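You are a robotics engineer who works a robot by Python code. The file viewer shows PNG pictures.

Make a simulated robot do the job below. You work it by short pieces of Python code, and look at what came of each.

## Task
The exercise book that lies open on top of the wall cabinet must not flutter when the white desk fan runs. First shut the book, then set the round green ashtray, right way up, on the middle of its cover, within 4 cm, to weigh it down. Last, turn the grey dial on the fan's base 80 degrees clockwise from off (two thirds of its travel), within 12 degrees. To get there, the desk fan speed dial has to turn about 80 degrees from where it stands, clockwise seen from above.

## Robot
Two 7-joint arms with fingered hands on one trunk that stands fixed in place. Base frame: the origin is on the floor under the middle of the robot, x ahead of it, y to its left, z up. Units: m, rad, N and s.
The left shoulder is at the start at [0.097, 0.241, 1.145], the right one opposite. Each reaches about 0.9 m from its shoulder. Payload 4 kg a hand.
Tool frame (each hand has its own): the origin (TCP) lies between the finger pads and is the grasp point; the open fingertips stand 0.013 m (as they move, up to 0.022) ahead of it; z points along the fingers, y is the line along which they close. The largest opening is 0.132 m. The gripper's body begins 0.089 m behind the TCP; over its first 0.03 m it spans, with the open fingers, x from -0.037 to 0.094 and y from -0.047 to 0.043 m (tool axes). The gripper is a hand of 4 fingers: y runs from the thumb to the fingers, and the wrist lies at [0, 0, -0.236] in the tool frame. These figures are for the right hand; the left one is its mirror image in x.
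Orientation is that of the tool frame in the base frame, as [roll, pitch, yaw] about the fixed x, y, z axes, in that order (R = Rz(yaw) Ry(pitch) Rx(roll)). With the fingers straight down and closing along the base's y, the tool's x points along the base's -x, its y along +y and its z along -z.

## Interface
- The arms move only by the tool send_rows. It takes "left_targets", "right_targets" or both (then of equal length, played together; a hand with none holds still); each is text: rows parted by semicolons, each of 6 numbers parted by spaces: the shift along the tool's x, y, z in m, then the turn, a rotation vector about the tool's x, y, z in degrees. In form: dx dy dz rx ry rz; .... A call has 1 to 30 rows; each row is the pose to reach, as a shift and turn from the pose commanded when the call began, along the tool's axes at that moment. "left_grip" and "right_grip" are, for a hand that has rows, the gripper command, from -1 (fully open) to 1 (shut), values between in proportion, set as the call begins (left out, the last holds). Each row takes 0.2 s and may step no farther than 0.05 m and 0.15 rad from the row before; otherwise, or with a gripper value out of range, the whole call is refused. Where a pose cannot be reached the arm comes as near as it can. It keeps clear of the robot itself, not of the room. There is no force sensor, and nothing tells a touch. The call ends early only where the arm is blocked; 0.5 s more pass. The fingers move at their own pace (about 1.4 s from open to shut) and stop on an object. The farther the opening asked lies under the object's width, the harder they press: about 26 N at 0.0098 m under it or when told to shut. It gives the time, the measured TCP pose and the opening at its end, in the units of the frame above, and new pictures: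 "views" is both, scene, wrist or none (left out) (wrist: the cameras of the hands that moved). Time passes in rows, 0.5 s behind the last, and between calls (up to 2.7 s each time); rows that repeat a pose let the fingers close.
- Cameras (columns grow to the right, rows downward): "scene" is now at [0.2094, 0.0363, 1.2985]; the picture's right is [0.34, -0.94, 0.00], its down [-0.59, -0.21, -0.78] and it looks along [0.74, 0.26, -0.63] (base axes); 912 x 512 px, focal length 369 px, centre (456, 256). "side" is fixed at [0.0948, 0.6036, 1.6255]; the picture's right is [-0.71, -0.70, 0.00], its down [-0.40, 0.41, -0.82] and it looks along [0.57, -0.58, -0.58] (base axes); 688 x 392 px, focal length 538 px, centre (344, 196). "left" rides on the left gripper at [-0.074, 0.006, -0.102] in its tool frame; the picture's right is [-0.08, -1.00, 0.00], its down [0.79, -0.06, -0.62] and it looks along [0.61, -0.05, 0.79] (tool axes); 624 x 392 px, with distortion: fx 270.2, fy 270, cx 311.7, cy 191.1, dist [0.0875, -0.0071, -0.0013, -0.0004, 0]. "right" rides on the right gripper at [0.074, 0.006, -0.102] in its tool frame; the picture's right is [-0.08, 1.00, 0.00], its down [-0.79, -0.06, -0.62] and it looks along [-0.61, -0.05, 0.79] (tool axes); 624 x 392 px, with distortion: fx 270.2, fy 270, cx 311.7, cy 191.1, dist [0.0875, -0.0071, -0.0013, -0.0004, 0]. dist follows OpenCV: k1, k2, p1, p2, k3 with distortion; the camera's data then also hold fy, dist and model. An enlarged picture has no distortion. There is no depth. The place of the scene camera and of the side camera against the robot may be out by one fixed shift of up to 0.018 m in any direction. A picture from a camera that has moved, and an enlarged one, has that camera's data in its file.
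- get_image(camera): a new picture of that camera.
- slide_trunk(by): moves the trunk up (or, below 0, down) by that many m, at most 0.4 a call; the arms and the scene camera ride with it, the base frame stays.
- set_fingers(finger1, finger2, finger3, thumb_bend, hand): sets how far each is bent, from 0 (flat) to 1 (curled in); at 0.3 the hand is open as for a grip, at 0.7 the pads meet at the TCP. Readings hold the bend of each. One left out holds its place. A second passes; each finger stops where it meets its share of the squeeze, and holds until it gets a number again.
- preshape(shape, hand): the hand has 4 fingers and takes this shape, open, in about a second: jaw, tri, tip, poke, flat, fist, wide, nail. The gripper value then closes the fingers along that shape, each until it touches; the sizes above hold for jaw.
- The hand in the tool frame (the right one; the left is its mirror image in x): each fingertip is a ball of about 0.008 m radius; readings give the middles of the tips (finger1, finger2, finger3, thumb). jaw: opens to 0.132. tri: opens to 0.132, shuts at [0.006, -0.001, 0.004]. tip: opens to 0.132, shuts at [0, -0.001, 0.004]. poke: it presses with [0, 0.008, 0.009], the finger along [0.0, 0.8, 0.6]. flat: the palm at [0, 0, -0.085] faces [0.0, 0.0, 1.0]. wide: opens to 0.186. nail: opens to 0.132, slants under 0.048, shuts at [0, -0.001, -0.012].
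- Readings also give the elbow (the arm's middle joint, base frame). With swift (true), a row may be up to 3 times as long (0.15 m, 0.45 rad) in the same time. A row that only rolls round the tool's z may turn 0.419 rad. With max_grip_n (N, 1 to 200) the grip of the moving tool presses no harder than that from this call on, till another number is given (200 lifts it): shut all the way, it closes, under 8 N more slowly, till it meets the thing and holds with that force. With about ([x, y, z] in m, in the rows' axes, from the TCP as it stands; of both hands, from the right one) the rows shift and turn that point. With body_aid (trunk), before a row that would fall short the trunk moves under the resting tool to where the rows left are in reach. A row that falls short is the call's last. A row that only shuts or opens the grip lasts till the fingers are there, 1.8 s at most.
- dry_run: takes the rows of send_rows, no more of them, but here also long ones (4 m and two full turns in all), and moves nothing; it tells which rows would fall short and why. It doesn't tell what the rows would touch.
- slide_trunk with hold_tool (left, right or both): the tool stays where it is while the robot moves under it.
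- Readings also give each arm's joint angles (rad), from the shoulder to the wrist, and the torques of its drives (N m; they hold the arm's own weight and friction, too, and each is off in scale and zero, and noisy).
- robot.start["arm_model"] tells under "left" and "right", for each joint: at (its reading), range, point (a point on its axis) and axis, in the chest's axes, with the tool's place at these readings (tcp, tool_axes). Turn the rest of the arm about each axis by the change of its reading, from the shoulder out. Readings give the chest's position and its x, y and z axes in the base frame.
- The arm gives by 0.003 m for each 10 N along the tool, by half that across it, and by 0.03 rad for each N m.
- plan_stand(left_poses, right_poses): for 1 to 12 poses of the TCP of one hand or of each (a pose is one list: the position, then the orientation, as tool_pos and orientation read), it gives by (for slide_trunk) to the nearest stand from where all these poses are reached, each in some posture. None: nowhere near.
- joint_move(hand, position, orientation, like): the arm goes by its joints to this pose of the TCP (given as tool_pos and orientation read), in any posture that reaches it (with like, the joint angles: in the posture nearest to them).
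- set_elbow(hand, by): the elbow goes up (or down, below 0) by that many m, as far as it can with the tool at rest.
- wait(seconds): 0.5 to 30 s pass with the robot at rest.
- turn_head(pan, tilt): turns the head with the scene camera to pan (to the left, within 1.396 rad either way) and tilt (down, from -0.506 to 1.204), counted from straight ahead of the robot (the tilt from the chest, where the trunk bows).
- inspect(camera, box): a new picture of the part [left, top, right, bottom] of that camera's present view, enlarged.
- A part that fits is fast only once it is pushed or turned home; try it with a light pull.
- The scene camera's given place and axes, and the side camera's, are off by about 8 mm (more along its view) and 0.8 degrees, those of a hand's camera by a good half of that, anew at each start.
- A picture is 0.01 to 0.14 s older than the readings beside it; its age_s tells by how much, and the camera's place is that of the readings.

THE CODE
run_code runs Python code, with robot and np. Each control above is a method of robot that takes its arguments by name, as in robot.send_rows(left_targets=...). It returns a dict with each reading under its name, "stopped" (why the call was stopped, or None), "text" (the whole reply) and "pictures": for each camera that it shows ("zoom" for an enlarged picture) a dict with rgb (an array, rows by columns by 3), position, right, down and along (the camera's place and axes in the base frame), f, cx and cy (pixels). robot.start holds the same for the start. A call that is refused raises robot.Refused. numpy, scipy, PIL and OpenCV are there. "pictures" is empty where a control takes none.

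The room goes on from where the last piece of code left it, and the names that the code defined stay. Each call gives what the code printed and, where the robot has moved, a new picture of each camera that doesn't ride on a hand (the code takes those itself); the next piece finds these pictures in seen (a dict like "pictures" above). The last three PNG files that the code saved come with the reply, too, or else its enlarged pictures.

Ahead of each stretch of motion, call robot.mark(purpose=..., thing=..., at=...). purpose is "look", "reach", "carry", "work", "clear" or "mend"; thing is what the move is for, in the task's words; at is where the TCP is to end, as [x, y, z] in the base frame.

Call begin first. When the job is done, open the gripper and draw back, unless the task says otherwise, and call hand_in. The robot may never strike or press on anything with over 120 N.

Request:
begin()

```text
The code runs in /workdir/runs/start0.
time: 0.0
left_tool_pos: [0.5037, 0.3334, 1.2721]
left_orientation: [-3.14, -0.001, 3.141]
left_opening: 0.1319
left_shape: jaw
left_bend: [0.3, 0.3, 0.3, 0.3]
left_fingertips: [[-0.0229, 0.0744, 0.0052], [-0.0008, 0.0737, 0.0051], [0.0228, 0.0742, 0.0049], [0.0, -0.0761, 0.005]]
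left_joint angles: [2.957, -0.279, -0.737, 1.347, 0.452, -1.676, 0.962]
left_joint torques: [12.37, 0.19, -2.91, -5.25, 0.03, 0.04, 0.04]
left_elbow: [0.2369, 0.1686, 1.4503]
right_tool_pos: [0.452, -0.0925, 1.2383]
right_orientation: [3.14, 0.001, 3.14]
right_opening: 0.132
right_shape: jaw
right_bend: [0.3, 0.3, 0.3, 0.3]
right_fingertips: [[0.0227, 0.074, 0.0052], [-0.0002, 0.074, 0.0045], [-0.0233, 0.0741, 0.0058], [-0.0002, -0.0751, 0.0039]]
right_joint angles: [2.96, 0.316, 0.916, 1.593, -0.48, -1.562, -0.705]
right_joint torques: [8.04, 0.57, 3.81, -6.83, -0.04, -0.02, -0.03]
right_elbow: [0.234, -0.3266, 1.4517]
trunk travel left (down, up): [-0.159, 0.192]
chest position: [0.079, 0.0017, 1.1485]
chest axes: [[0.9829, -0.0002, -0.1839], [0.0002, 1.0, 0.0], [0.1839, 0.0, 0.9829]]
head pan, tilt: [0.342, 0.675]
at 0 s; pictures: scene, side
```

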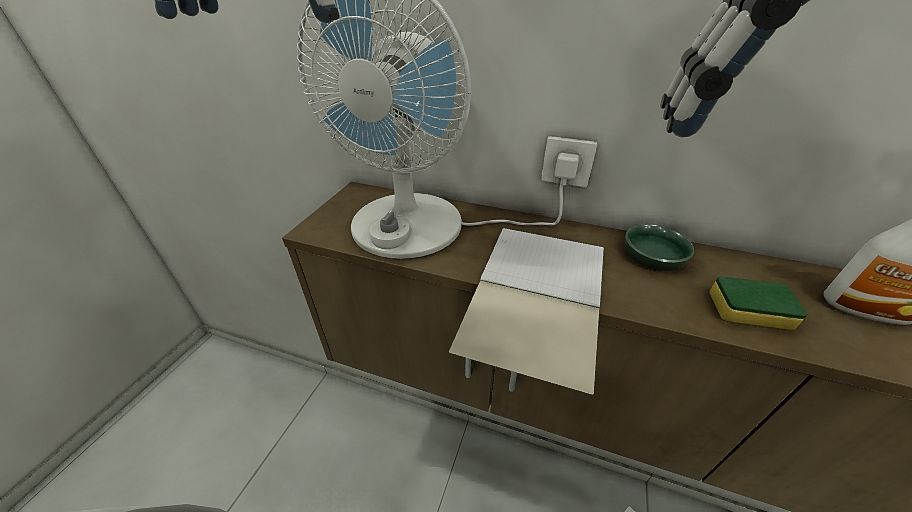

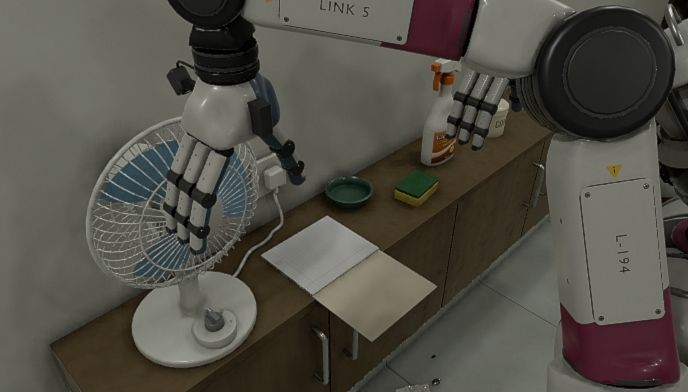

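```python
import numpy as np, cv2
from PIL import Image
print(robot.start.keys())
for k,v in robot.start['pictures'].items():
    print(k,{kk:(vv if kk!='rgb' else vv.shape) for kk,vv in v.items()})
print(robot.start['arm_model'])
def save(p,name):
    Image.fromarray(p['rgb'].astype(np.uint8)).save(name)
Z={}
Z['s_book']=robot.inspect(camera='scene',box=[420,210,640,410])['pictures']['zoom']
Z['d_book']=robot.inspect(camera='side',box=[240,200,460,350])['pictures']['zoom']
Z['s_dial']=robot.inspect(camera='scene',box=[340,180,470,270])['pictures']['zoom']
for k in Z:
    save(Z[k],k+'.png'); print(k,{kk:(vv if kk!='rgb' else vv.shape) for kk,vv in Z[k].items()})
```

```text
dict_keys(['stopped', 'text', 'time', 'left_tool_pos', 'left_orientation', 'left_opening', 'left_shape', 'left_bend', 'left_fingertips', 'left_joint angles', 'left_joint torques', 'left_elbow', 'right_tool_pos', 'right_orientation', 'right_opening', 'right_shape', 'right_bend', 'right_fingertips', 'right_joint angles', 'right_joint torques', 'right_elbow', 'trunk travel left (down, up)', 'chest position', 'chest axes', 'head pan, tilt', 'pictures', 'arm_model'])
scene {'position': array([0.2094, 0.0363, 1.2985]), 'right': array([ 0.3356, -0.942 ,  0.    ]), 'down': array([-0.5891, -0.2099, -0.7804]), 'along': array([ 0.7351,  0.2619, -0.6253]), 'f': 368.8, 'cx': 456.0, 'cy': 256.0, 'age_s': 0.077, 'rgb': (512, 912, 3)}
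right {'position': array([ 0.3774, -0.0868,  1.3383]), 'right': array([ 0.0782,  0.9969, -0.0015]), 'down': array([ 0.7848, -0.0607,  0.6169]), 'along': array([ 0.6148, -0.0494, -0.7871]), 'f': 270.2, 'cx': 311.7, 'cy': 191.1, 'fy': 270.0, 'dist': array([ 0.0875, -0.0071, -0.0013, -0.0004,  0.    ]), 'model': 'radial', 'age_s': 0.074, 'rgb': (392, 624, 3)}
left {'position': array([0.5777, 0.339 , 1.3746]), 'right': array([ 0.0785, -0.9969,  0.0012]), 'down': array([-0.7853, -0.061 ,  0.6161]), 'along': array([-0.6141, -0.0492, -0.7877]), 'f': 270.2, 'cx': 311.7, 'cy': 191.1, 'fy': 270.0, 'dist': array([ 0.0875, -0.0071, -0.0013, -0.0004,  0.    ]), 'model': 'radial', 'age_s': 0.076, 'rgb': (392, 624, 3)}
side {'position': array([0.0948, 0.6036, 1.6255]), 'right': array([-0.7125, -0.7017,  0.    ]), 'down': array([-0.4049,  0.4111, -0.8167]), 'along': array([ 0.5731, -0.5819, -0.577 ]), 'f': 538.5, 'cx': 344.0, 'cy': 196.0, 'age_s': 0.077, 'rgb': (392, 688, 3)}
{'left': {'at': [2.95606, -0.28013, -0.7367, 1.34809, 0.45187, -1.67552, 0.96203], 'range': [[-1.15192, 2.96706], [-0.40143, 2.56563], [-2.56563, 2.56563], [0.03491, 2.51327], [-2.86234, 2.86234], [-2.00713, 2.00713], [-3.00197, 3.00197]], 'point': [[0.02, 0.1702, 0.0], [0.02, 0.2412, 0.0], [0.0383, 0.2127, 0.0973], [0.104, 0.166, 0.3256], [0.1835, 0.2111, 0.379], [0.3521, 0.3336, 0.4336], [0.3622, 0.3336, 0.3795]], 'axis': [[0.0, -1.0, 0.0], [-0.9829, 0.0, 0.1844], [-0.1772, 0.2764, -0.9446], [-0.6226, 0.7118, 0.3251], [-0.7825, -0.5687, -0.2534], [0.562, -0.8204, 0.1054], [-0.1845, -0.0002, 0.9828]], 'slides': [False, False, False, False, False, False, False], 'tcp': [0.3957, 0.3336, 0.2013], 'tool_axes': [[-0.9828, 0.0, -0.1845], [-0.0001, 1.0, 0.0002], [0.1845, 0.0002, -0.9828]]}, 'right': {'at': [2.95973, 0.31503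, 0.91612, 1.59314, -0.47944, -1.5612, -0.70494], 'range': [[-1.15192, 2.96706], [-0.40143, 2.56563], [-2.56563, 2.56563], [0.03491, 2.51327], [-2.86234, 2.86234], [-2.00713, 2.00713], [-3.00197, 3.00197]], 'point': [[0.02, -0.1702, 0.0], [0.02, -0.2412, 0.0], [0.0377, -0.2731, 0.0963], [0.0986, -0.3246, 0.3249], [0.1691, -0.2564, 0.3647], [0.3068, -0.0925, 0.3885], [0.317, -0.0925, 0.3345]], 'axis': [[0.0, -1.0, 0.0], [0.9835, 0.0, -0.1809], [0.172, -0.3099, 0.9351], [-0.746, 0.579, 0.3291], [0.6394, 0.7609, 0.1107], [0.7478, -0.6489, 0.1406], [0.1849, 0.0001, -0.9828]], 'slides': [False, False, False, False, False, False, False], 'tcp': [0.3506, -0.0924, 0.1563], 'tool_axes': [[-0.9828, 0.0011, -0.1849], [0.001, 1.0, 0.0003], [0.1849, 0.0001, -0.9828]]}}
s_book {'position': array([0.2094, 0.0363, 1.2985]), 'right': array([ 0.3356, -0.942 ,  0.    ]), 'down': array([-0.5891, -0.2099, -0.7804]), 'along': array([ 0.7351,  0.2619, -0.6253]), 'f': 944.1, 'cx': 266.6, 'cy': 117.8, 'age_s': 0.077, 'rgb': (512, 912, 3)}
d_book {'position': array([0.0948, 0.6036, 1.6255]), 'right': array([-0.7125, -0.7017,  0.    ]), 'down': array([-0.4049,  0.4111, -0.8167]), 'along': array([ 0.5731, -0.5819, -0.577 ]), 'f': 1407.3, 'cx': 328.3, 'cy': -10.5, 'age_s': 0.077, 'rgb': (392, 688, 3)}
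s_dial {'position': array([0.2094, 0.0363, 1.2985]), 'right': array([ 0.3356, -0.942 ,  0.    ]), 'down': array([-0.5891, -0.2099, -0.7804]), 'along': array([ 0.7351,  0.2619, -0.6253]), 'f': 2097.9, 'cx': 746.1, 'cy': 432.4, 'age_s': 0.077, 'rgb': (512, 912, 3)}
at 0 s; pictures: s_book.png, d_book.png, s_dial.png
```

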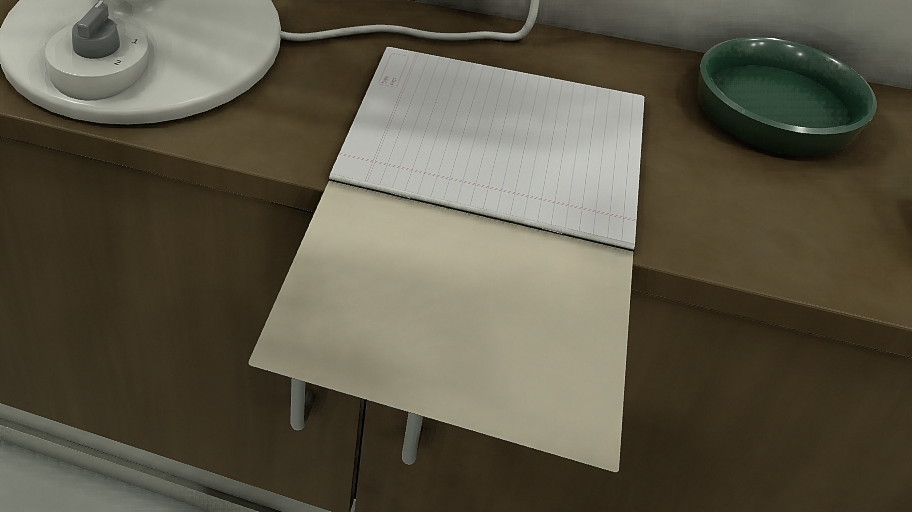

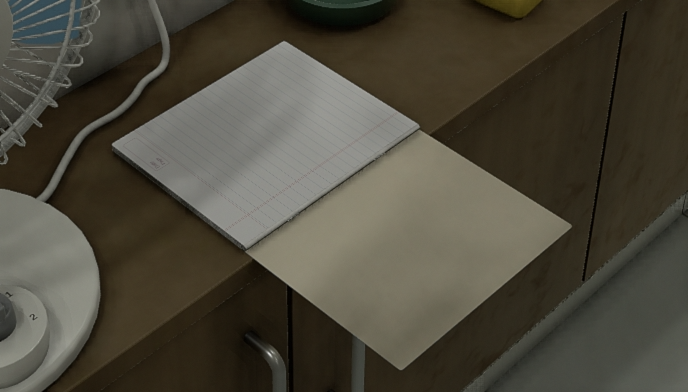

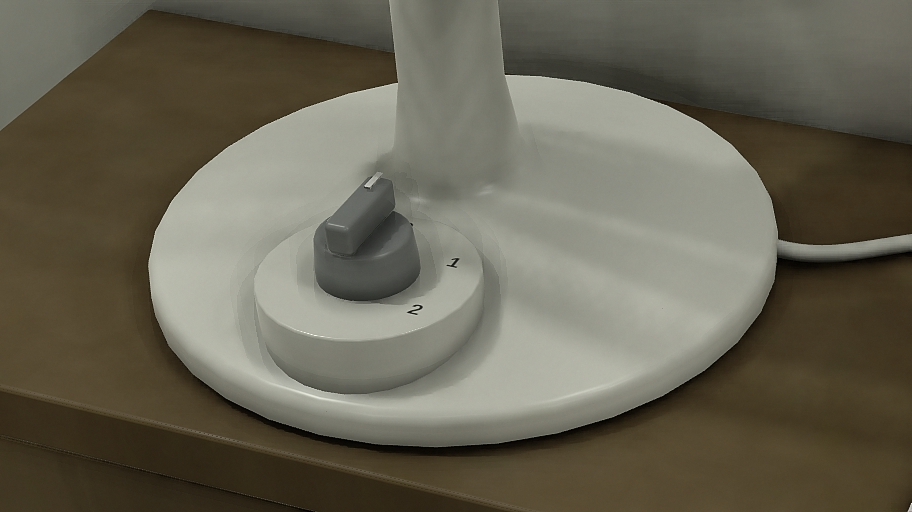

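```python
save(robot.start['pictures']['left'],'l0.png'); save(robot.start['pictures']['right'],'r0.png')
Z['d_dial']=robot.inspect(camera='side',box=[150,280,270,370])['pictures']['zoom']
save(Z['d_dial'],'d_dial.png');print({kk:(vv if kk!='rgb' else vv.shape) for kk,vv in Z['d_dial'].items()})
```

```text
{'position': array([0.0948, 0.6036, 1.6255]), 'right': array([-0.7125, -0.7017,  0.    ]), 'down': array([-0.4049,  0.4111, -0.8167]), 'along': array([ 0.5731, -0.5819, -0.577 ]), 'f': 2345.5, 'cx': 927.6, 'cy': -365.9, 'age_s': 0.077, 'rgb': (392, 688, 3)}
at 0 s; pictures: l0.png, r0.png, d_dial.png
```

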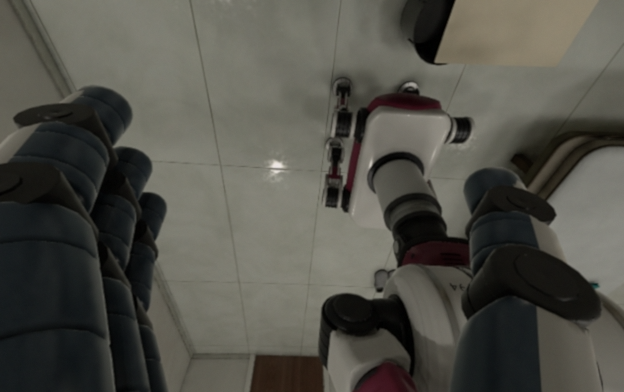

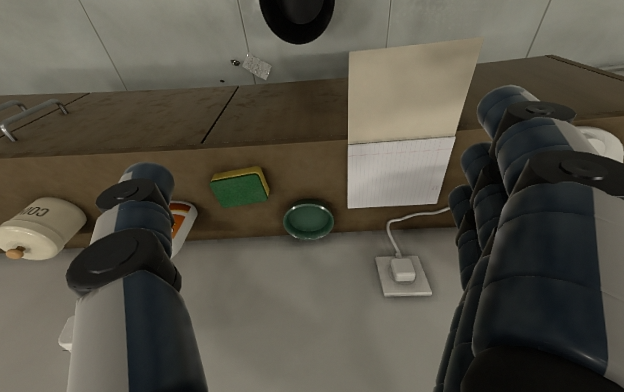

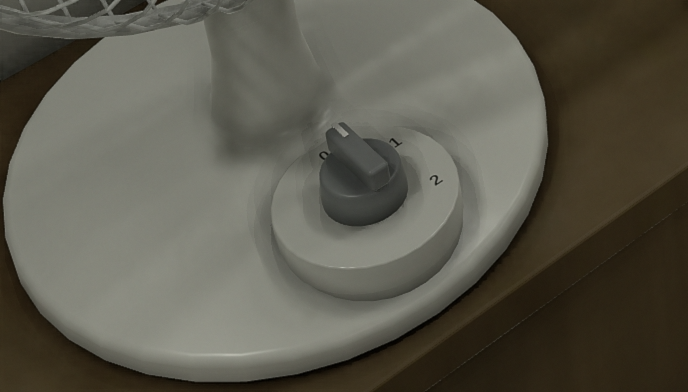

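```python
Z['r_book']=robot.inspect(camera='right',box=[270,25,500,245])['pictures']['zoom']
Z['s_ash']=robot.inspect(camera='scene',box=[600,205,720,285])['pictures']['zoom']
Z['d_ash']=robot.inspect(camera='side',box=[300,160,400,220])['pictures']['zoom']
for k in ['r_book','s_ash','d_ash']:
    save(Z[k],k+'.png'); print(k,{kk:(vv if kk!='rgb' else vv.shape) for kk,vv in Z[k].items()})
```

```text
r_book {'position': array([ 0.3774, -0.0868,  1.3383]), 'right': array([ 0.0782,  0.9969, -0.0015]), 'down': array([ 0.7848, -0.0607,  0.6169]), 'along': array([ 0.6148, -0.0494, -0.7871]), 'f': 489.4, 'cx': 185.3, 'cy': 291.0, 'age_s': 0.074, 'rgb': (388, 624, 3)}
s_ash {'position': array([0.2094, 0.0363, 1.2985]), 'right': array([ 0.3356, -0.942 ,  0.    ]), 'down': array([-0.5891, -0.2099, -0.7804]), 'along': array([ 0.7351,  0.2619, -0.6253]), 'f': 2360.1, 'cx': -849.6, 'cy': 326.4, 'age_s': 0.077, 'rgb': (512, 912, 3)}
d_ash {'position': array([0.0948, 0.6036, 1.6255]), 'right': array([-0.7125, -0.7017,  0.    ]), 'down': array([-0.4049,  0.4111, -0.8167]), 'along': array([ 0.5731, -0.5819, -0.577 ]), 'f': 3518.2, 'cx': 304.8, 'cy': 235.2, 'age_s': 0.077, 'rgb': (392, 688, 3)}
at 0 s; pictures: r_book.png, s_ash.png, d_ash.png
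```

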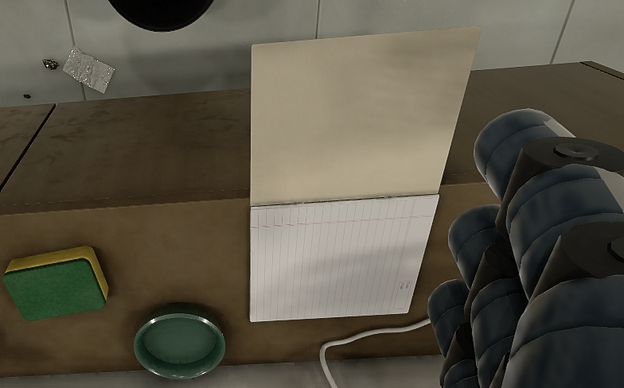

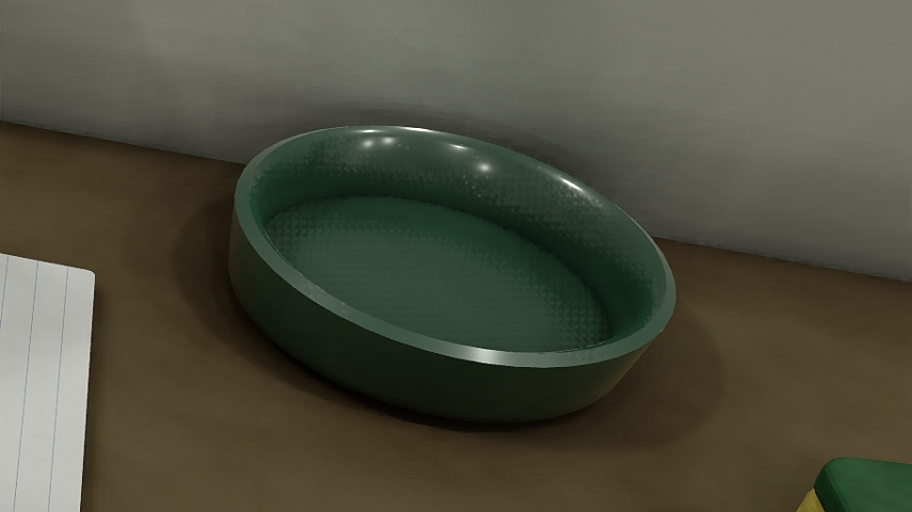

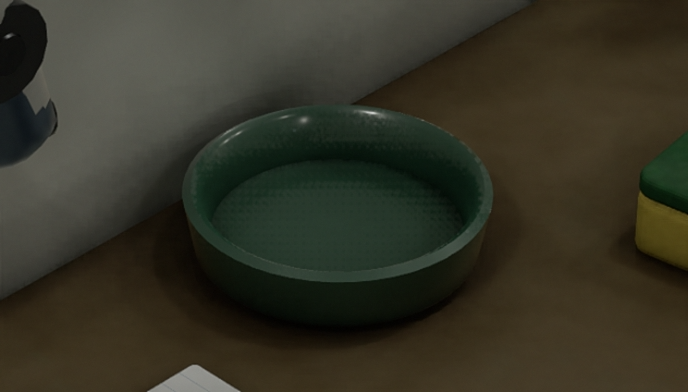

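```python
def ray(p,u,v):
    if 'dist' in p and p.get('dist') is not None:
        K=np.array([[p['f'],0,p['cx']],[0,p['fy'],p['cy']],[0,0,1]])
        x,y=cv2.undistortPoints(np.array([[[u,v]]],float),K,np.array(p['dist'])).ravel()
    else:
        x,y=(u-p['cx'])/p['f'],(v-p['cy'])/p['f']
    d=p['along']+x*p['right']+y*p['down']
    return np.array(p['position']),d/np.linalg.norm(d)
def tri(obs):
    A=np.zeros((3,3));b=np.zeros(3);R=[]
    for p,u,v in obs:
        o,d=ray(p,u,v);M=np.eye(3)-np.outer(d,d);A+=M;b+=M@o;R.append((o,M))
    X=np.linalg.solve(A,b)
    return X,[round(float(np.linalg.norm(M@(X-o))),4) for o,M in R]
def onz(p,u,v,z):
    o,d=ray(p,u,v);return o+d*(z-o[2])/d[2]
def proj(p,X):
    d=np.array(X)-p['position'];x,y,z=d@p['right'],d@p['down'],d@p['along']
    x/=z;y/=z
    if 'dist' in p and p.get('dist') is not None:
        k1,k2,p1,p2,k3=p['dist'];r2=x*x+y*y;s=1+k1*r2+k2*r2*r2
        x,y=x*s+2*p1*x*y+p2*(r2+2*x*x),y*s+p1*(r2+2*y*y)+2*p2*x*y
        return np.array([p['cx']+p['f']*x,p['cy']+p['fy']*y])
    return np.array([p['cx']+p['f']*x,p['cy']+p['f']*y])
np.set_printoptions(precision=4,suppress=True)
pts={'farL':[(387,47),(112,146),(422,312)],
'farR':[(644,95),(285,41),(250,321)],
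'spL':[(329,179),(245,247),(438,194)],
'spR':[(635,247),(420,127),(251,207)],
'covL':[(249,363),(401,370),(481,28)],
'covR':[(619,471),(572,226),(252,44)]}
for k,v in pts.items():
    obs=[(Z[c],*uv) for c,uv in zip(['s_book','d_book','r_book'],v)]
    if k=='farL': obs=obs[:2]
    print(k,*tri(obs),'| s+d',*tri(obs[:2]), '| s+r',*(tri([obs[0],obs[2]]) if len(obs)>2 else ('',)))
print('dial mark',tri([(Z['s_dial'],373,181),(Z['d_dial'],342,130)]))
print('2',tri([(Z['s_dial'],415,310),(Z['d_dial'],436,180)]))
print('1',tri([(Z['s_dial'],453,263),(Z['d_dial'],396,143)]))
print('ash',tri([(Z['s_ash'],455,246),(Z['d_ash'],338,193),(Z['r_book'],180,346)]))
```

```text
farL [0.7778 0.1446 0.9082] [0.0014, 0.0014] | s+d [0.7778 0.1446 0.9082] [0.0014, 0.0014] | s+r 
farR [ 0.7732 -0.0375  0.9087] [0.0043, 0.005, 0.0082] | s+d [ 0.7732 -0.0342  0.9135] [0.0018, 0.0018] | s+r [ 0.7632 -0.0373  0.9141] [0.0058, 0.0058]
spL [0.6233 0.1436 0.9065] [0.0021, 0.0059, 0.008] | s+d [0.6287 0.1441 0.9064] [0.0015, 0.0015] | s+r [0.6108 0.1377 0.9177] [0.0038, 0.0038]
spR [ 0.6213 -0.037   0.9095] [0.0044, 0.004, 0.0083] | s+d [ 0.624  -0.0346  0.912 ] [0.0, 0.0] | s+r [ 0.6108 -0.0375  0.9201] [0.0057, 0.0057]
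covL [0.4776 0.1431 0.9049] [0.0046, 0.0037, 0.0073] | s+d [0.4829 0.1438 0.9029] [0.0014, 0.0014] | s+r [0.4689 0.1353 0.9213] [0.0039, 0.0039]
covR [ 0.4751 -0.0364  0.9086] [0.0055, 0.0042, 0.009] | s+d [ 0.4801 -0.0349  0.9078] [0.0016, 0.0016] | s+r [ 0.4673 -0.0374  0.9234] [0.006, 0.006]
dial mark (array([0.68  , 0.3223, 0.9644]), [0.0012, 0.0012])
2 (array([0.6571, 0.2999, 0.9374]), [0.001, 0.001])
1 (array([0.6832, 0.2999, 0.9377]), [0.0011, 0.0011])
ash (array([ 0.7898, -0.1226,  0.9273]), [0.0036, 0.0057, 0.008])
at 0 s; pictures: none, as the robot has not moved
```

```python
from scipy.spatial.transform import Rotation as Rot
def Rm(o): return Rot.from_euler('xyz',o).as_matrix()
st=robot.start
def tips(st,h):
    return np.array(st[h+'_tool_pos'])+np.array(st[h+'_fingertips'])@Rm(st[h+'_orientation']).T
def mark_pts(p,P,name,col=(255,0,0),r=None):
    im=np.ascontiguousarray(p['rgb'].astype(np.uint8).copy())
    for X in P:
        uv=proj(p,X)
        if r:
            rr=p['f']*r/((np.array(X)-p['position'])@p['along'])
            cv2.circle(im,(int(round(uv[0])),int(round(uv[1]))),int(rr),col,1)
        cv2.drawMarker(im,(int(round(uv[0])),int(round(uv[1]))),col,cv2.MARKER_CROSS,7,1)
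    Image.fromarray(im).save(name)
Z['s_rh']=robot.inspect(camera='scene',box=[620,0,860,150])['pictures']['zoom']
Z['d_lh']=robot.inspect(camera='side',box=[120,110,350,270])['pictures']['zoom']
Z['d_rh']=robot.inspect(camera='side',box=[420,60,560,170])['pictures']['zoom']
T=np.vstack([tips(st,'left'),tips(st,'right')])
for k in ['s_rh','d_lh','d_rh']:
    mark_pts(Z[k],T,k+'.png',r=0.008)
    print(k,[proj(Z[k],X).round(1) for X in T])
```

```text
s_rh [array([-1388.1,    11.2]), array([-1456.9,    17.8]), array([-1542. ,    25.1]), array([-982.3,   36.8]), array([325.3, 424.7]), array([305.7, 374.2]), array([283.6, 342.8]), array([1571.1,  492.3])]
d_lh [array([215.8, 298. ]), array([245.5, 320.3]), array([276.2, 346.4]), array([511.8, 179.3]), array([946. ,  90.9]), array([913.5,  76.4]), array([881.3,  65.2]), array([1041. ,   -2.7])]
d_rh [array([-751.1,  611.7]), array([-707.9,  644.1]), array([-663.3,  682.1]), array([-320.6,  439. ]), array([311. , 310.5]), array([263.7, 289.4]), array([216.8, 273. ]), array([449.2, 174.4])]
at 0 s; pictures: s_rh.png, d_lh.png, d_rh.png
```

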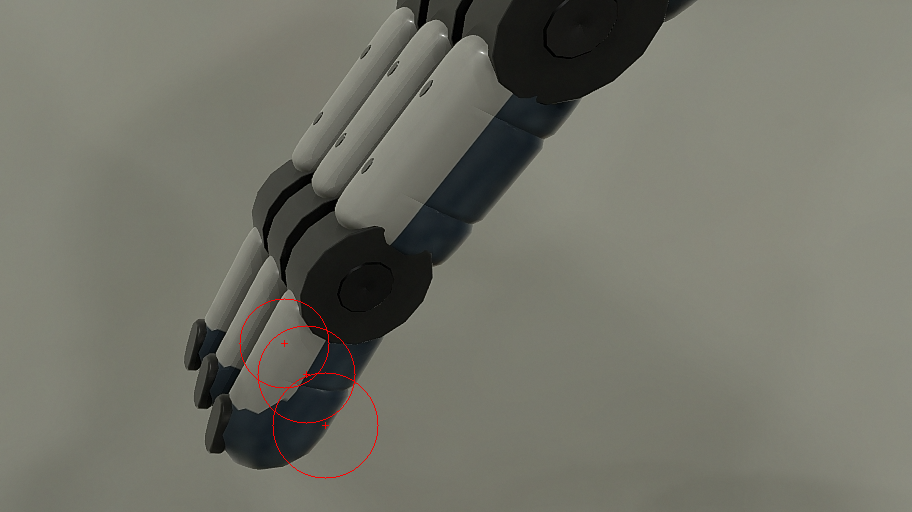

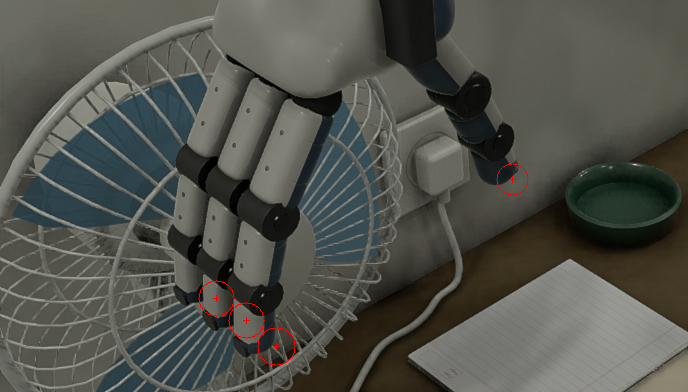

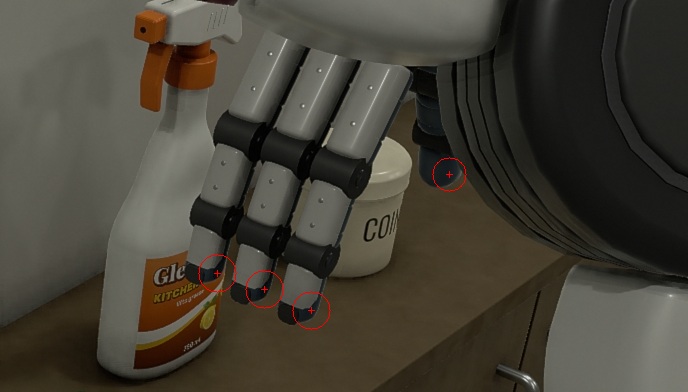

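```python
Z['s_fan']=robot.inspect(camera='scene',box=[270,0,620,270])['pictures']['zoom']
Z['d_fan']=robot.inspect(camera='side',box=[40,110,320,392])['pictures']['zoom']
Z['r_sock']=robot.inspect(camera='right',box=[330,160,480,310])['pictures']['zoom']
for k in ['s_fan','d_fan','r_sock']:
    save(Z[k],k+'.png'); print(k,Z[k]['f'],Z[k]['cx'],Z[k]['cy'],Z[k]['rgb'].shape)
```

```text
s_fan 699.3 476.9 485.5 (512, 912, 3)
d_fan 748.6 478.2 119.5 (392, 688, 3)
r_sock 707.4 74.7 81.3 (388, 624, 3)
at 0 s; pictures: s_fan.png, d_fan.png, r_sock.png
```

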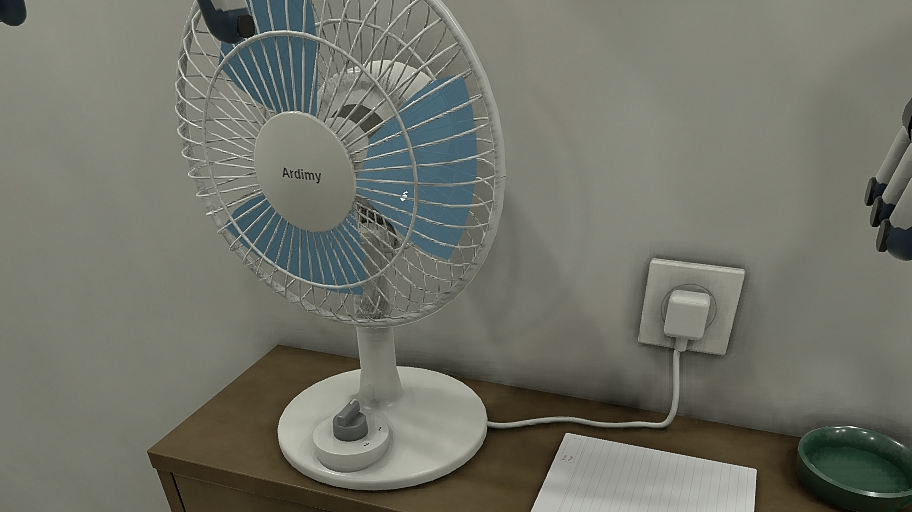

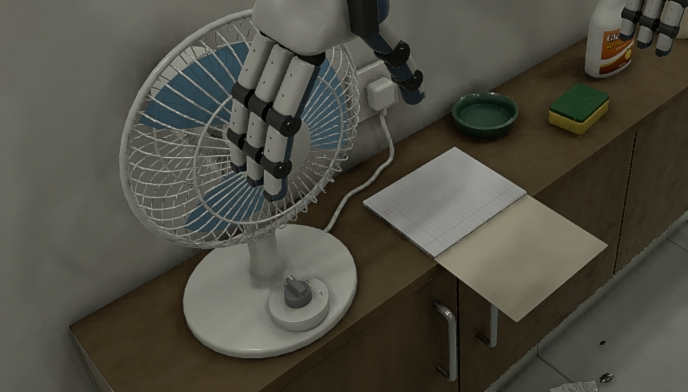

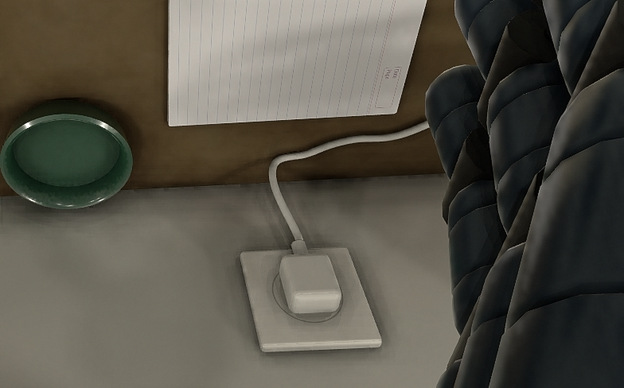

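```python
Z['l_cov']=robot.inspect(camera='left',box=[420,0,620,125])['pictures']['zoom']
save(Z['l_cov'],'l_cov.png')
Z['s_lh']=robot.inspect(camera='scene',box=[140,0,360,60])['pictures']['zoom']
mark_pts(Z['s_lh'],T,'s_lh.png',r=0.008);print([proj(Z['s_lh'],X).round(1) for X in T])
mark_pts(st['pictures']['right'],T[4:],'r0m.png',r=0.008)
```

```text
[array([247.6,  13.6]), array([164.1,  21.6]), array([60.7, 30.4]), array([740.5,  44.7]), array([2328.6,  515.8]), array([2304.8,  454.5]), array([2278. ,  416.2]), array([3841.7,  597.9])]
at 0 s; pictures: l_cov.png, s_lh.png, r0m.png
```

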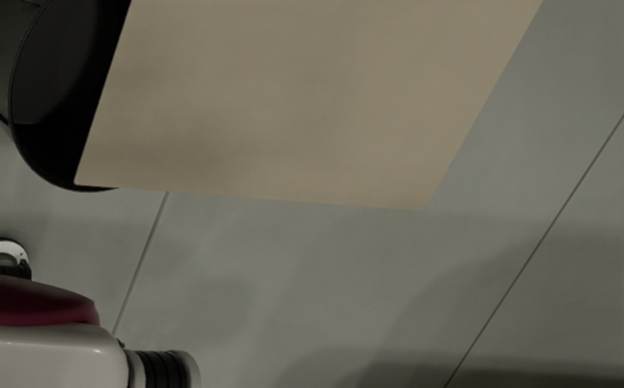

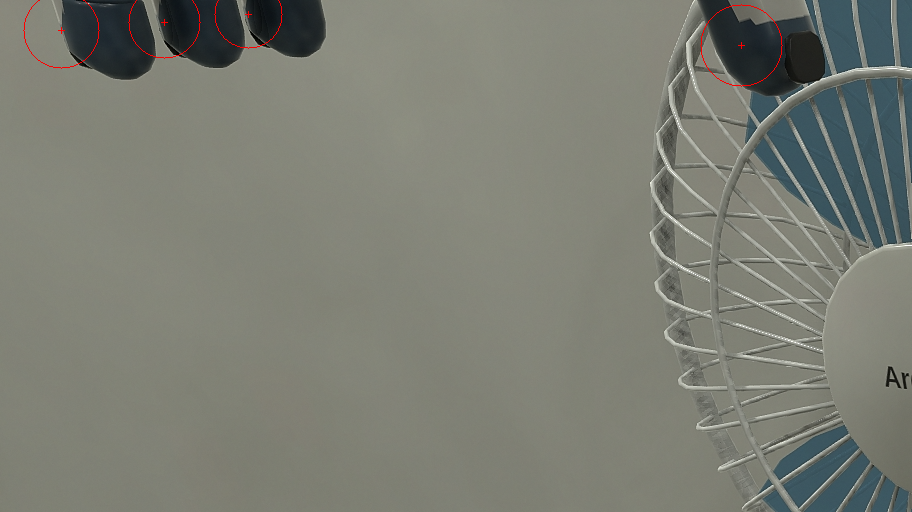

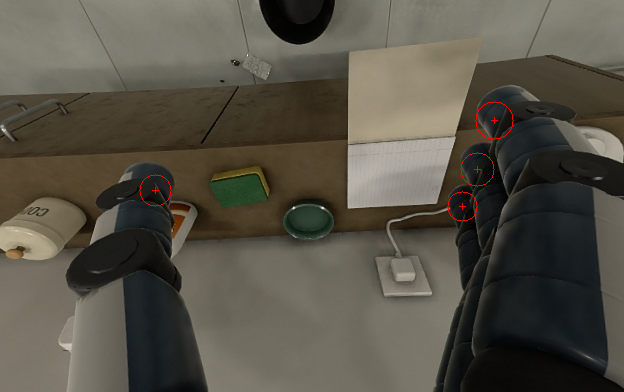

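```python
from scipy.optimize import least_squares
Z['r0']=st['pictures']['right'];Z['l0']=st['pictures']['left'];Z['s0']=st['pictures']['scene'];Z['d0']=st['pictures']['side']
CAL={c:np.zeros(6) for c in 'sdrl'}
def corr(p,c):
    B=np.array([p['right'],p['down'],p['along']]).T
    U,_,Vt=np.linalg.svd(B);B=U@Vt
    q=dict(p);q['position']=np.array(p['position'])+B@c[:3]
    B2=B@Rot.from_rotvec(c[3:]).as_matrix()
    q['right'],q['down'],q['along']=B2.T
    return q
def C(k): return corr(Z[k],CAL[k[0]])
OBS={'farL':[('s_book',387,47),('d_book',112,146),('r_sock',397,114)],
'farR':[('s_book',644,95),('d_book',285,41),('r_sock',168,126)],
'spL':[('s_book',329,179),('d_book',245,247),('r_book',438,195)],
'spR':[('s_book',635,247),('d_book',420,127),('r_book',251,208)],
'covL':[('s_book',249,363),('d_book',401,370),('r_book',481,28),('l_cov',74,183)],
'covR':[('s_book',619,471),('d_book',572,226),('r_book',252,44),('l_cov',424,210)],
'soTL':[('s_fan',651,259),('r_sock',382,346)],
'soTR':[('s_fan',745,269),('r_sock',262,350)],
'soBL':[('s_fan',639,342),('r_sock',347,248)],
'soBR':[('s_fan',724,354),('r_sock',240,252)],
'cabFL':[('s_fan',279,345),('d_fan',69,326)],
'mark':[('s_dial',373,181),('d_dial',342,130)],
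'n2':[('s_dial',415,310),('d_dial',436,180)],
'n1':[('s_dial',453,263),('d_dial',396,143)],
}
def tipv(st,h):
    F=np.array(st[h+'_fingertips']).copy();F[:,1]+=np.sign(F[:,1])*0.0015
    return np.array(st[h+'_tool_pos'])+F@Rm(st[h+'_orientation']).T
TL,TR=tipv(st,'left'),tipv(st,'right')
KN=[(TR[0],'s_rh',266,426),(TL[0],'s_lh',290,20),(TL[1],'s_lh',205,29),(TL[2],'s_lh',112,38),(TL[3],'s_lh',768,53),
(TL[0],'d_lh',193,292),(TL[1],'d_lh',222,314),(TL[2],'d_lh',253,340),(TL[3],'d_lh',497,167),
(TR[0],'d_rh',299,304),(TR[1],'d_rh',251,284),(TR[2],'d_rh',205,264),(TR[3],'d_rh',441,166),
(TR[0],'r0',505,113),(TR[1],'r0',484,163),(TR[2],'r0',467,202),(TR[3],'r0',147,184),
(TL[3],'l0',493,195),(TL[0],'l0',102,114)]
F0={'s':368.8,'d':538.5,'r':270.2,'l':270.2}
def BA(OBS,KN,extra=None):
    names=list(OBS)
    X0=[tri([(Z[k],u,v) for k,u,v in OBS[n]])[0] for n in names]
    def res(x):
        cal={c:x[6*i:6*i+6] for i,c in enumerate('sdrl')}
        P={n:x[24+3*i:27+3*i] for i,n in enumerate(names)}
        cams={}
        def cam(k):
            if k not in cams: cams[k]=corr(Z[k],cal[k[0]])
            return cams[k]
        r=[]
        for n in names:
            for k,u,v in OBS[n]:
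                r+=list((proj(cam(k),P[n])-[u,v])/max(1.2,0.45*Z[k]['f']/F0[k[0]]))
        for X,k,u,v in KN:
            d=np.linalg.norm(X-Z[k]['position'])
            r+=list((proj(cam(k),X)-[u,v])/(Z[k]['f']*0.002/d))
        for c in 'sd': r+=list(cal[c][:3]/[0.007,0.007,0.01])+list(cal[c][3:]/np.radians(0.6))
        for c in 'rl': r+=list(cal[c][:3]/[0.003,0.003,0.004])+list(cal[c][3:]/np.radians(0.35))
        zs=[P[n][2] for n in ['farL','farR','spL','spR']]
        r+=list((np.array(zs)-np.mean(zs))/0.0007)
        r+=[(P['covL'][2]-P['covR'][2])/0.0007,(P['soTL'][2]-P['soTR'][2])/0.001,(P['soTL'][0]-P['soBL'][0])/0.001,(P['soTR'][0]-P['soBR'][0])/0.001,(P['n1'][2]-P['n2'][2])/0.0005]
        if extra: r+=extra(P,cam)
        return np.array(r)
    s=least_squares(res,np.r_[np.zeros(24),np.ravel(X0)],x_scale=0.005,loss='soft_l1')
    cov=np.linalg.inv(s.jac.T@s.jac);sd=np.sqrt(np.diag(cov))
    for i,c in enumerate('sdrl'):
        CAL[c]=s.x[6*i:6*i+6];print(c,CAL[c][:3],np.degrees(CAL[c][3:]))
    P={n:s.x[24+3*i:27+3*i] for i,n in enumerate(names)}
    for i,n in enumerate(names): print(n,P[n],sd[24+3*i:27+3*i])
    print('cost',s.cost,len(s.fun),np.abs(s.fun).max())
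    return P
P=BA(OBS,KN)
```

```text
s [-0.002   0.0074 -0.0135] [0.036  0.1544 0.0831]
d [0.0092 0.0001 0.0028] [-0.3023 -0.2001 -0.4117]
r [0.0004 0.0022 0.0031] [-0.1225 -0.0021 -0.3018]
l [-0.0006 -0.0038  0.0133] [-0.3396 -0.1817  0.2712]
farL [0.772  0.1422 0.9037] [0.0034 0.0015 0.003 ]
farR [ 0.7734 -0.0409  0.9037] [0.0037 0.0016 0.003 ]
spL [0.6206 0.1415 0.9033] [0.0025 0.0013 0.0029]
spR [ 0.6213 -0.0412  0.9035] [0.0026 0.0014 0.0029]
covL [0.4744 0.141  0.8997] [0.0017 0.001  0.0022]
covR [ 0.4746 -0.0414  0.8998] [0.0019 0.0013 0.0023]
soTL [0.8451 0.0924 1.0626] [0.0054 0.0019 0.0029]
soTR [0.8454 0.0096 1.0628] [0.0054 0.0015 0.0029]
soBL [0.845  0.0924 0.9782] [0.0055 0.0021 0.0038]
soBR [0.8453 0.0094 0.978 ] [0.0054 0.0017 0.0038]
cabFL [0.8527 0.5251 0.8958] [0.0047 0.0034 0.0038]
mark [0.6698 0.3205 0.9636] [0.0023 0.0015 0.0021]
n2 [0.6471 0.298  0.9363] [0.0022 0.0015 0.0021]
n1 [0.6734 0.2981 0.9363] [0.0024 0.0016 0.0021]
cost 17.956748391863503 143 3.3171411778825317
at 0 s; pictures: none, as the robot has not moved
```

```python
def fit_circle(obs,x0,axis='z'):
    def res(x):
        r=[]
        for k,L in obs.items():
            cam=C(k)
            t=np.linspace(0,2*np.pi,1441)
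            if axis=='z': pts=np.c_[x[0]+x[3]*np.cos(t),x[1]+x[3]*np.sin(t),x[2]+0*t]
            else:
                Rr=Rot.from_euler('yz',[x[4],x[5]]).as_matrix()
                pts=x[:3]+np.c_[0*t,x[3]*np.cos(t),x[3]*np.sin(t)]@Rr.T
            d=pts-cam['position'];zz=d@cam['along']
            uv=np.c_[cam['cx']+cam['f']*(d@cam['right'])/zz,cam['cy']+cam['f']*(d@cam['down'])/zz]
            for q in L:
                i=np.argmin(np.linalg.norm(uv[:-1]-q,axis=1));tg=uv[i+1]-uv[i];tg/=np.linalg.norm(tg)
                e=q-uv[i];r.append((e[0]*tg[1]-e[1]*tg[0])/cam['f']*zz.mean()*1000)
        return np.array(r)
    s=least_squares(res,x0,diff_step=1e-4,x_scale=0.01)
    return s.x,np.round(s.fun,1)
ash=fit_circle({'s_ash':[(234,203),(262,152),(370,125),(480,141),(590,187),(655,243),(676,295),(640,349),(540,368),(440,355),(330,311),(260,256)],
 'd_ash':[(183,192),(220,135),(335,104),(440,126),(493,192),(450,256),(340,283),(235,262)],
 'r_sock':[(1,160),(66,114),(132,163),(66,208)]},[0.785,-0.125,0.925,0.048])
print('ash rim',ash)
print('pod top',fit_circle({'s_dial':[(254,285),(275,322),(340,340),(420,329),(470,300),(483,268),(460,230),(280,243)],'d_dial':[(272,208),(290,250),(345,268),(420,250),(458,195),(440,145),(290,165)]},[0.66,0.32,0.936,0.035]))
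print('knob bottom',fit_circle({'s_dial':[(315,275),(330,293),(362,300),(400,292),(420,268)],'d_dial':[(321,200),(335,220),(358,226),(390,217),(408,190)]},[0.66,0.32,0.936,0.015]))
print('knob top',fit_circle({'s_dial':[(314,238),(325,255),(360,260),(400,247),(414,230),(400,212)],'d_dial':[(319,172),(335,191),(360,195),(392,183),(404,162),(385,141)]},[0.66,0.32,0.95,0.015]))
print('base',fit_circle({'s_dial':[(150,262),(200,160),(330,88),(560,77),(700,122),(777,230)],'d_dial':[(4,200),(40,70),(520,55),(547,130)]},[0.71,0.32,0.91,0.09]))
print('cage',fit_circle({'s_fan':[(505,165),(490,75),(445,0),(490,250),(450,300),(390,326)],'d_fan':[(121,160),(135,90),(180,40),(245,10),(135,215),(170,243),(210,248)]},[0.69,0.32,1.19,0.14,0,0],axis='x'))
print('inner ring',fit_circle({'s_fan':[(204,130),(235,47),(285,32),(350,60),(400,125),(415,190),(395,255),(340,287),(270,262),(220,200)],'d_fan':[(194,180),(200,140),(225,105),(205,215),(235,228),(300,200),(330,160),(338,120)]},[0.65,0.32,1.19,0.09,0,0],axis='x'))
for nm,o in {'bar front top L':[('s_dial',327,222),('d_dial',371,176)],'bar front top R':[('s_dial',350,231),('d_dial',388,166)],'bar back top L':[('s_dial',372,175),('d_dial',328,130)],'bar back top R':[('s_dial',392,182),('d_dial',346,122)]}.items():
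    print(nm,tri([(C(k),u,v) for k,u,v in o]))
zt=0.898
for uv in [(150,452),(300,490)]: print('front edge',onz(C('s_fan'),*uv,zt))
for uv in [(0,112),(320,192),(640,267),(912,327)]: print('front edge',onz(C('s_book'),*uv,zt))
for uv in [(0,120),(240,163),(660,238),(912,281)]: print('back edge',onz(C('s_ash'),*uv,zt))
for uv in [(718,277),(786,283),(806,316),(727,307)]: print('sponge',onz(C('s0'),*uv,0.93))
print('handles',tri([(C('s_book'),297,428),(C('d_fan'),440,372)]))
```

```text
ash rim (array([ 0.7904, -0.1262,  0.9243,  0.0542]), array([-0.2,  0.2, -0.2, -0.2, -0.3, -0.1, -0.2, -0.5, -0.2, -0.2, -0. ,
        0. ,  0.2, -0.1, -0.4, -0.5,  0.3,  0.2,  0. , -0.7,  1.1,  0.1,
        0.3,  0.5]))
pod top (array([0.6606, 0.3206, 0.9353, 0.0349]), array([ 0. , -0.3,  0.2,  0.2, -0.3,  0. , -0.4, -0.1,  0.2,  0.1,  0.4,
       -0.9,  0.3,  0.5, -0.3]))
knob bottom (array([0.6606, 0.3208, 0.9368, 0.0161]), array([-0.1,  0.2, -0. , -0.2,  0.2, -0.2,  0.3,  0.1, -0.3,  0.1]))
knob top (array([0.6601, 0.3202, 0.9511, 0.0149]), array([-0. , -0.7, -0.2,  0.3, -0.2,  0.2, -0.8,  0.8,  0.8, -0. , -0.5,
        0.7]))
base (array([0.7282, 0.3217, 0.9134, 0.1052]), array([ 0.7, -0.2, -1.5,  1.6,  2.2, -0. ,  2.5, -5.2,  2.3, -2.9]))
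cage (array([0.6932, 0.3216, 1.1635, 0.1336, 0.0371, 0.0288]), array([-1.3,  0.7,  0.9,  0.6, -0.2,  0.1, -2.3,  2.3, -0.4, -1.5,  0.7,
        1. , -0.9]))
inner ring (array([ 0.6511,  0.3236,  1.1634,  0.084 , -0.0192,  0.0244]), array([-2.8,  1. ,  1.6,  0.4,  0. , -0.3, -1.4,  0.2, -0.9, -1.6, -2. ,
       -0.4, -1.2,  2.7,  3. , -0. , -0.1, -0.6]))
bar front top L (array([0.6462, 0.3242, 0.9615]), [0.0008, 0.0008])
bar front top R (array([0.6464, 0.3167, 0.9602]), [0.0004, 0.0004])
bar back top L (array([0.6747, 0.3236, 0.9621]), [0.0001, 0.0001])
bar back top R (array([0.6738, 0.3164, 0.9617]), [0.0001, 0.0001])
front edge [0.6123 0.5205 0.898 ]
front edge [0.6094 0.351  0.898 ]
front edge [0.6144 0.3758 0.898 ]
front edge [0.611  0.1446 0.898 ]
front edge [ 0.6122 -0.0458  0.898 ]
front edge [ 0.6158 -0.185   0.898 ]
back edge [ 0.8523 -0.0116  0.898 ]
back edge [ 0.8523 -0.081   0.898 ]
back edge [ 0.8524 -0.1944  0.898 ]
back edge [ 0.8535 -0.2583  0.898 ]
sponge [ 0.7157 -0.2012  0.93  ]
sponge [ 0.7343 -0.2935  0.93  ]
sponge [ 0.667  -0.2976  0.93  ]
sponge [ 0.6503 -0.2012  0.93  ]
handles (array([0.6039, 0.1485, 0.6677]), [0.0098, 0.0098])
at 0 s; pictures: none, as the robot has not moved
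```

```python
R0=Rm([np.pi,0,np.pi])
def Rt(theta,yaw=0,roll=0):
    # fingers down, tilted forward by theta, then yawed; roll about tool z first
    return Rot.from_euler('z',yaw,degrees=True).as_matrix()@Rot.from_euler('y',-theta,degrees=True).as_matrix()@R0@Rot.from_euler('z',roll,degrees=True).as_matrix()
def pose(p,R): return [float(x) for x in p]+[float(x) for x in Rot.from_matrix(R).as_euler('xyz')]
print(Rt(30))
for th in [0,10,15,20,25,30]:
    r=robot.plan_stand(right_poses=[pose([0.79,-0.126,0.915],Rt(th)),pose([0.697,0.05,0.925],Rt(th)),pose([0.50,-0.024,0.85],Rt(58))])
    print(th,r['text'])
for roll in [0,180]:
    r=robot.plan_stand(left_poses=[pose([0.66,0.32,0.95],Rt(52,y,roll)) for y in (40,0,-40)])
    print(roll,r['text'])
```

```text
[[-0.866  0.     0.5  ]
 [ 0.     1.     0.   ]
 [-0.5    0.    -0.866]]
0 by: None
10 by: None
15 by: None
20 by: 0.0
25 by: 0.0
30 by: None
0 by: 0.0
180 by: -0.1
at 0 s; pictures: scene, side
```

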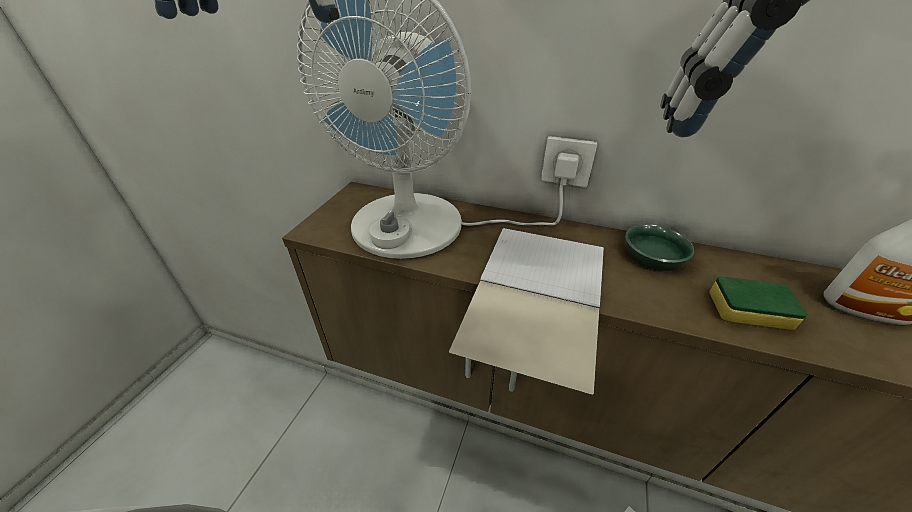

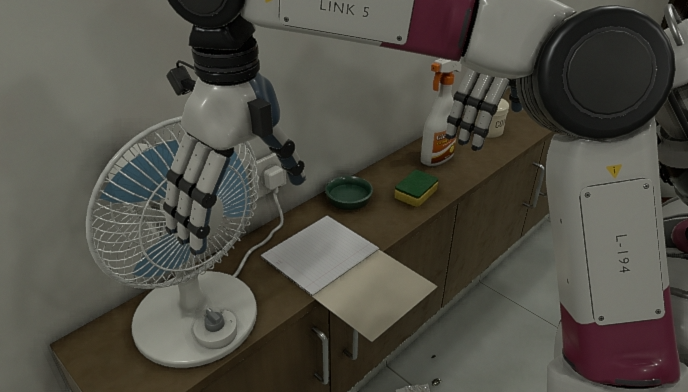

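```python
AM=st['arm_model']
def fk(h,q,S):
    m=AM[h];Rr=np.eye(3);t=np.zeros(3);pts=[]
    for i in range(7):
        a=np.array(m['axis'][i]);a=a/np.linalg.norm(a);p=np.array(m['point'][i])
        pts.append(Rr@p+t)
        Ri=Rot.from_rotvec(a*(q[i]-m['at'][i])).as_matrix()
        t=Rr@(p-Ri@p)+t;Rr=Rr@Ri
    Ch=np.array(S['chest axes']).T;c=np.array(S['chest position'])
    return c+Ch@(Rr@np.array(m['tcp'])+t),Ch@Rr@np.array(m['tool_axes']).T,[c+Ch@x for x in pts]
for h in ['left','right']:
    p,R,pts=fk(h,st[h+'_joint angles'],st);print(p,R,np.array(pts))
def ik(h,p,R,q0,S,w=0.002):
    lo,hi=np.array(AM[h]['range']).T
    def res(q):
        pp,RR,_=fk(h,q,S)
        return np.r_[pp-p,0.2*Rot.from_matrix(RR@R.T).as_rotvec(),w*(q-q0)]
    s=least_squares(res,np.clip(q0,lo+1e-3,hi-1e-3),bounds=(lo,hi))
    return s.x,np.linalg.norm(s.fun[:6])
for nm,L in {'ash':[pose([0.79,-0.126,0.915],Rt(t)) for t in (0,10,15,20,30)],'put':[pose([0.697,0.05,0.925],Rt(t)) for t in (0,10,15,20,30)],
  'under':[pose([0.50,-0.024,0.85],Rt(58)),pose([0.50,-0.024,0.85],Rt(50)),pose([0.52,-0.04,0.85],Rt(58,20)),pose([0.53,-0.05,0.85],Rt(58,35))]}.items():
    print(nm,[robot.plan_stand(right_poses=[x])['text'] for x in L])
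```

```text
[0.505  0.3355 1.2742] [[-0.9999 -0.      0.0021]
 [ 0.      1.     -0.0006]
 [-0.0021 -0.0005 -0.9999]] [[0.0987 0.1719 1.1448]
 [0.0987 0.2429 1.1448]
 [0.1345 0.2145 1.2372]
 [0.2409 0.1681 1.4496]
 [0.3288 0.2132 1.4876]
 [0.5045 0.3357 1.5106]
 [0.5045 0.3356 1.4555]]
[ 0.4524 -0.0912  1.2379] [[-1.      0.0017  0.0012]
 [ 0.0018  1.      0.    ]
 [-0.0012  0.0001 -1.    ]] [[ 0.0986 -0.1685  1.1448]
 [ 0.0986 -0.2395  1.1448]
 [ 0.1337 -0.2715  1.2362]
 [ 0.2355 -0.3232  1.4497]
 [ 0.3121 -0.2551  1.4759]
 [ 0.452  -0.0913  1.4742]
 [ 0.4521 -0.0913  1.4192]]
ash ['by: None', 'by: -0.1', 'by: -0.1', 'by: -0.1', 'by: -0.1']
put ['by: -0.1', 'by: -0.1', 'by: -0.1', 'by: -0.1', 'by: -0.1']
under ['by: 0.0', 'by: 0.0', 'by: 0.0', 'by: 0.0']
at 0 s; pictures: scene, side
```

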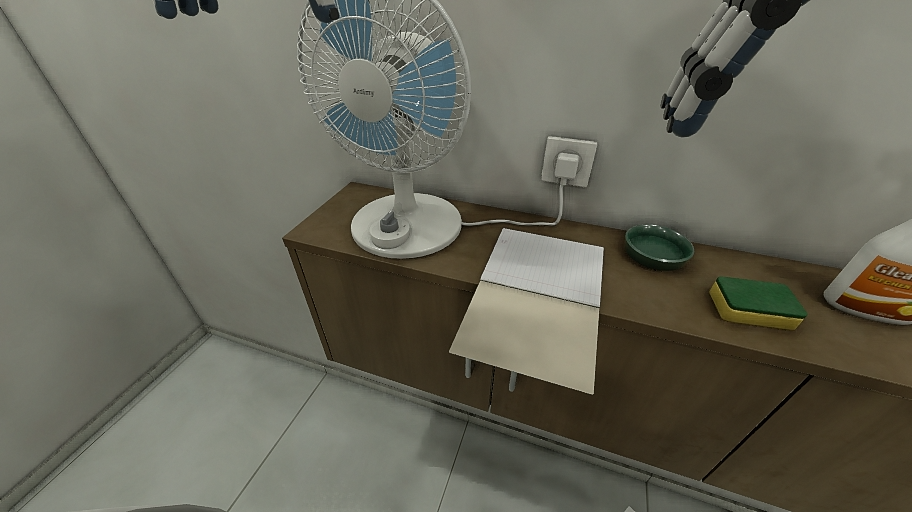

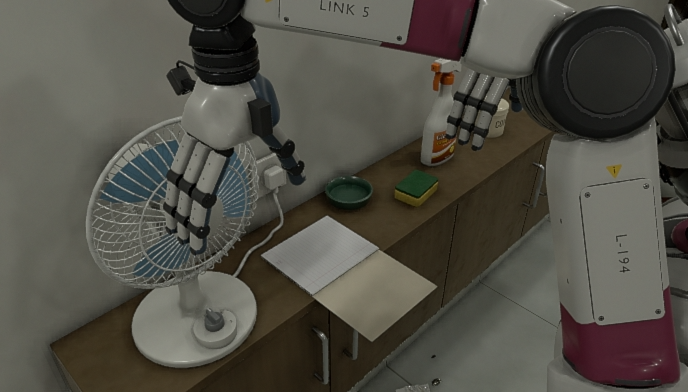

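```python
from scipy.interpolate import PchipInterpolator, CubicSpline
from scipy.spatial.transform import Slerp
CMD={h:(np.array(st[h+'_tool_pos']),Rm(st[h+'_orientation'])) for h in ['left','right']}
def rows(h,path,base=None):
    p0,Rr=base or CMD[h];out=[]
    for p,R in path:
        d=Rr.T@(np.array(p)-p0);rv=np.degrees(Rot.from_matrix(Rr.T@R).as_rotvec())
        out.append(' '.join('%.5f'%x for x in d)+' '+' '.join('%.3f'%x for x in rv))
    return '; '.join(out)
def steps(h,path,base=None):
    L=[base or CMD[h]]+list(path)
    return np.array([[np.linalg.norm(b[0]-a[0]),np.linalg.norm(Rot.from_matrix(a[1].T@b[1]).as_rotvec())] for a,b in zip(L[:-1],L[1:])])
for th,yw,p in [(58,0,[0.47,-0.024,0.85]),(50,0,[0.47,-0.024,0.85]),(55,15,[0.49,-0.04,0.85]),(55,25,[0.50,-0.06,0.85]),(55,35,[0.51,-0.06,0.85])]:
    print(th,yw,robot.plan_stand(right_poses=[pose(p,Rt(th,yw)),pose([0.79,-0.126,0.915],Rt(12))])['text'])
F3=np.array([-0.023,0.074,0.005])
def by_tip(tip,R): return (np.array(tip)-R@F3,R)
test=[by_tip([0.45,0.0,1.10],Rt(25,5)),by_tip([0.44,0.03,0.95],Rt(48,10)),by_tip([0.445,0.035,0.89],Rt(55,12)),by_tip([0.495,0.04,0.868],Rt(56,12)),by_tip([0.52,0.04,0.96],Rt(52,12)),by_tip([0.6,0.04,1.02],Rt(42,8)),by_tip([0.68,0.04,1.01],Rt(32,4))]
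print(robot.dry_run(right_targets=rows('right',test))['text'])
```

```text
58 0 by: None
50 0 by: None
55 15 by: None
55 25 by: None
55 35 by: None
right hand would fall short: row 2, 3, 4 (row 2: joint 4 at its end (1 is at the shoulder); short by 0.081 m and 0.209 rad; another posture of the arm reaches the last pose; with body_aid the robot looks for a place from which the rows are in reach)
right fingertips at the last pose, as now bent (base frame): [[0.64, 0.037, 0.984], [0.66, 0.038, 0.997], [0.679, 0.04, 1.009], [0.67, -0.11, 0.998]]
at 0 s; pictures: scene, side
```

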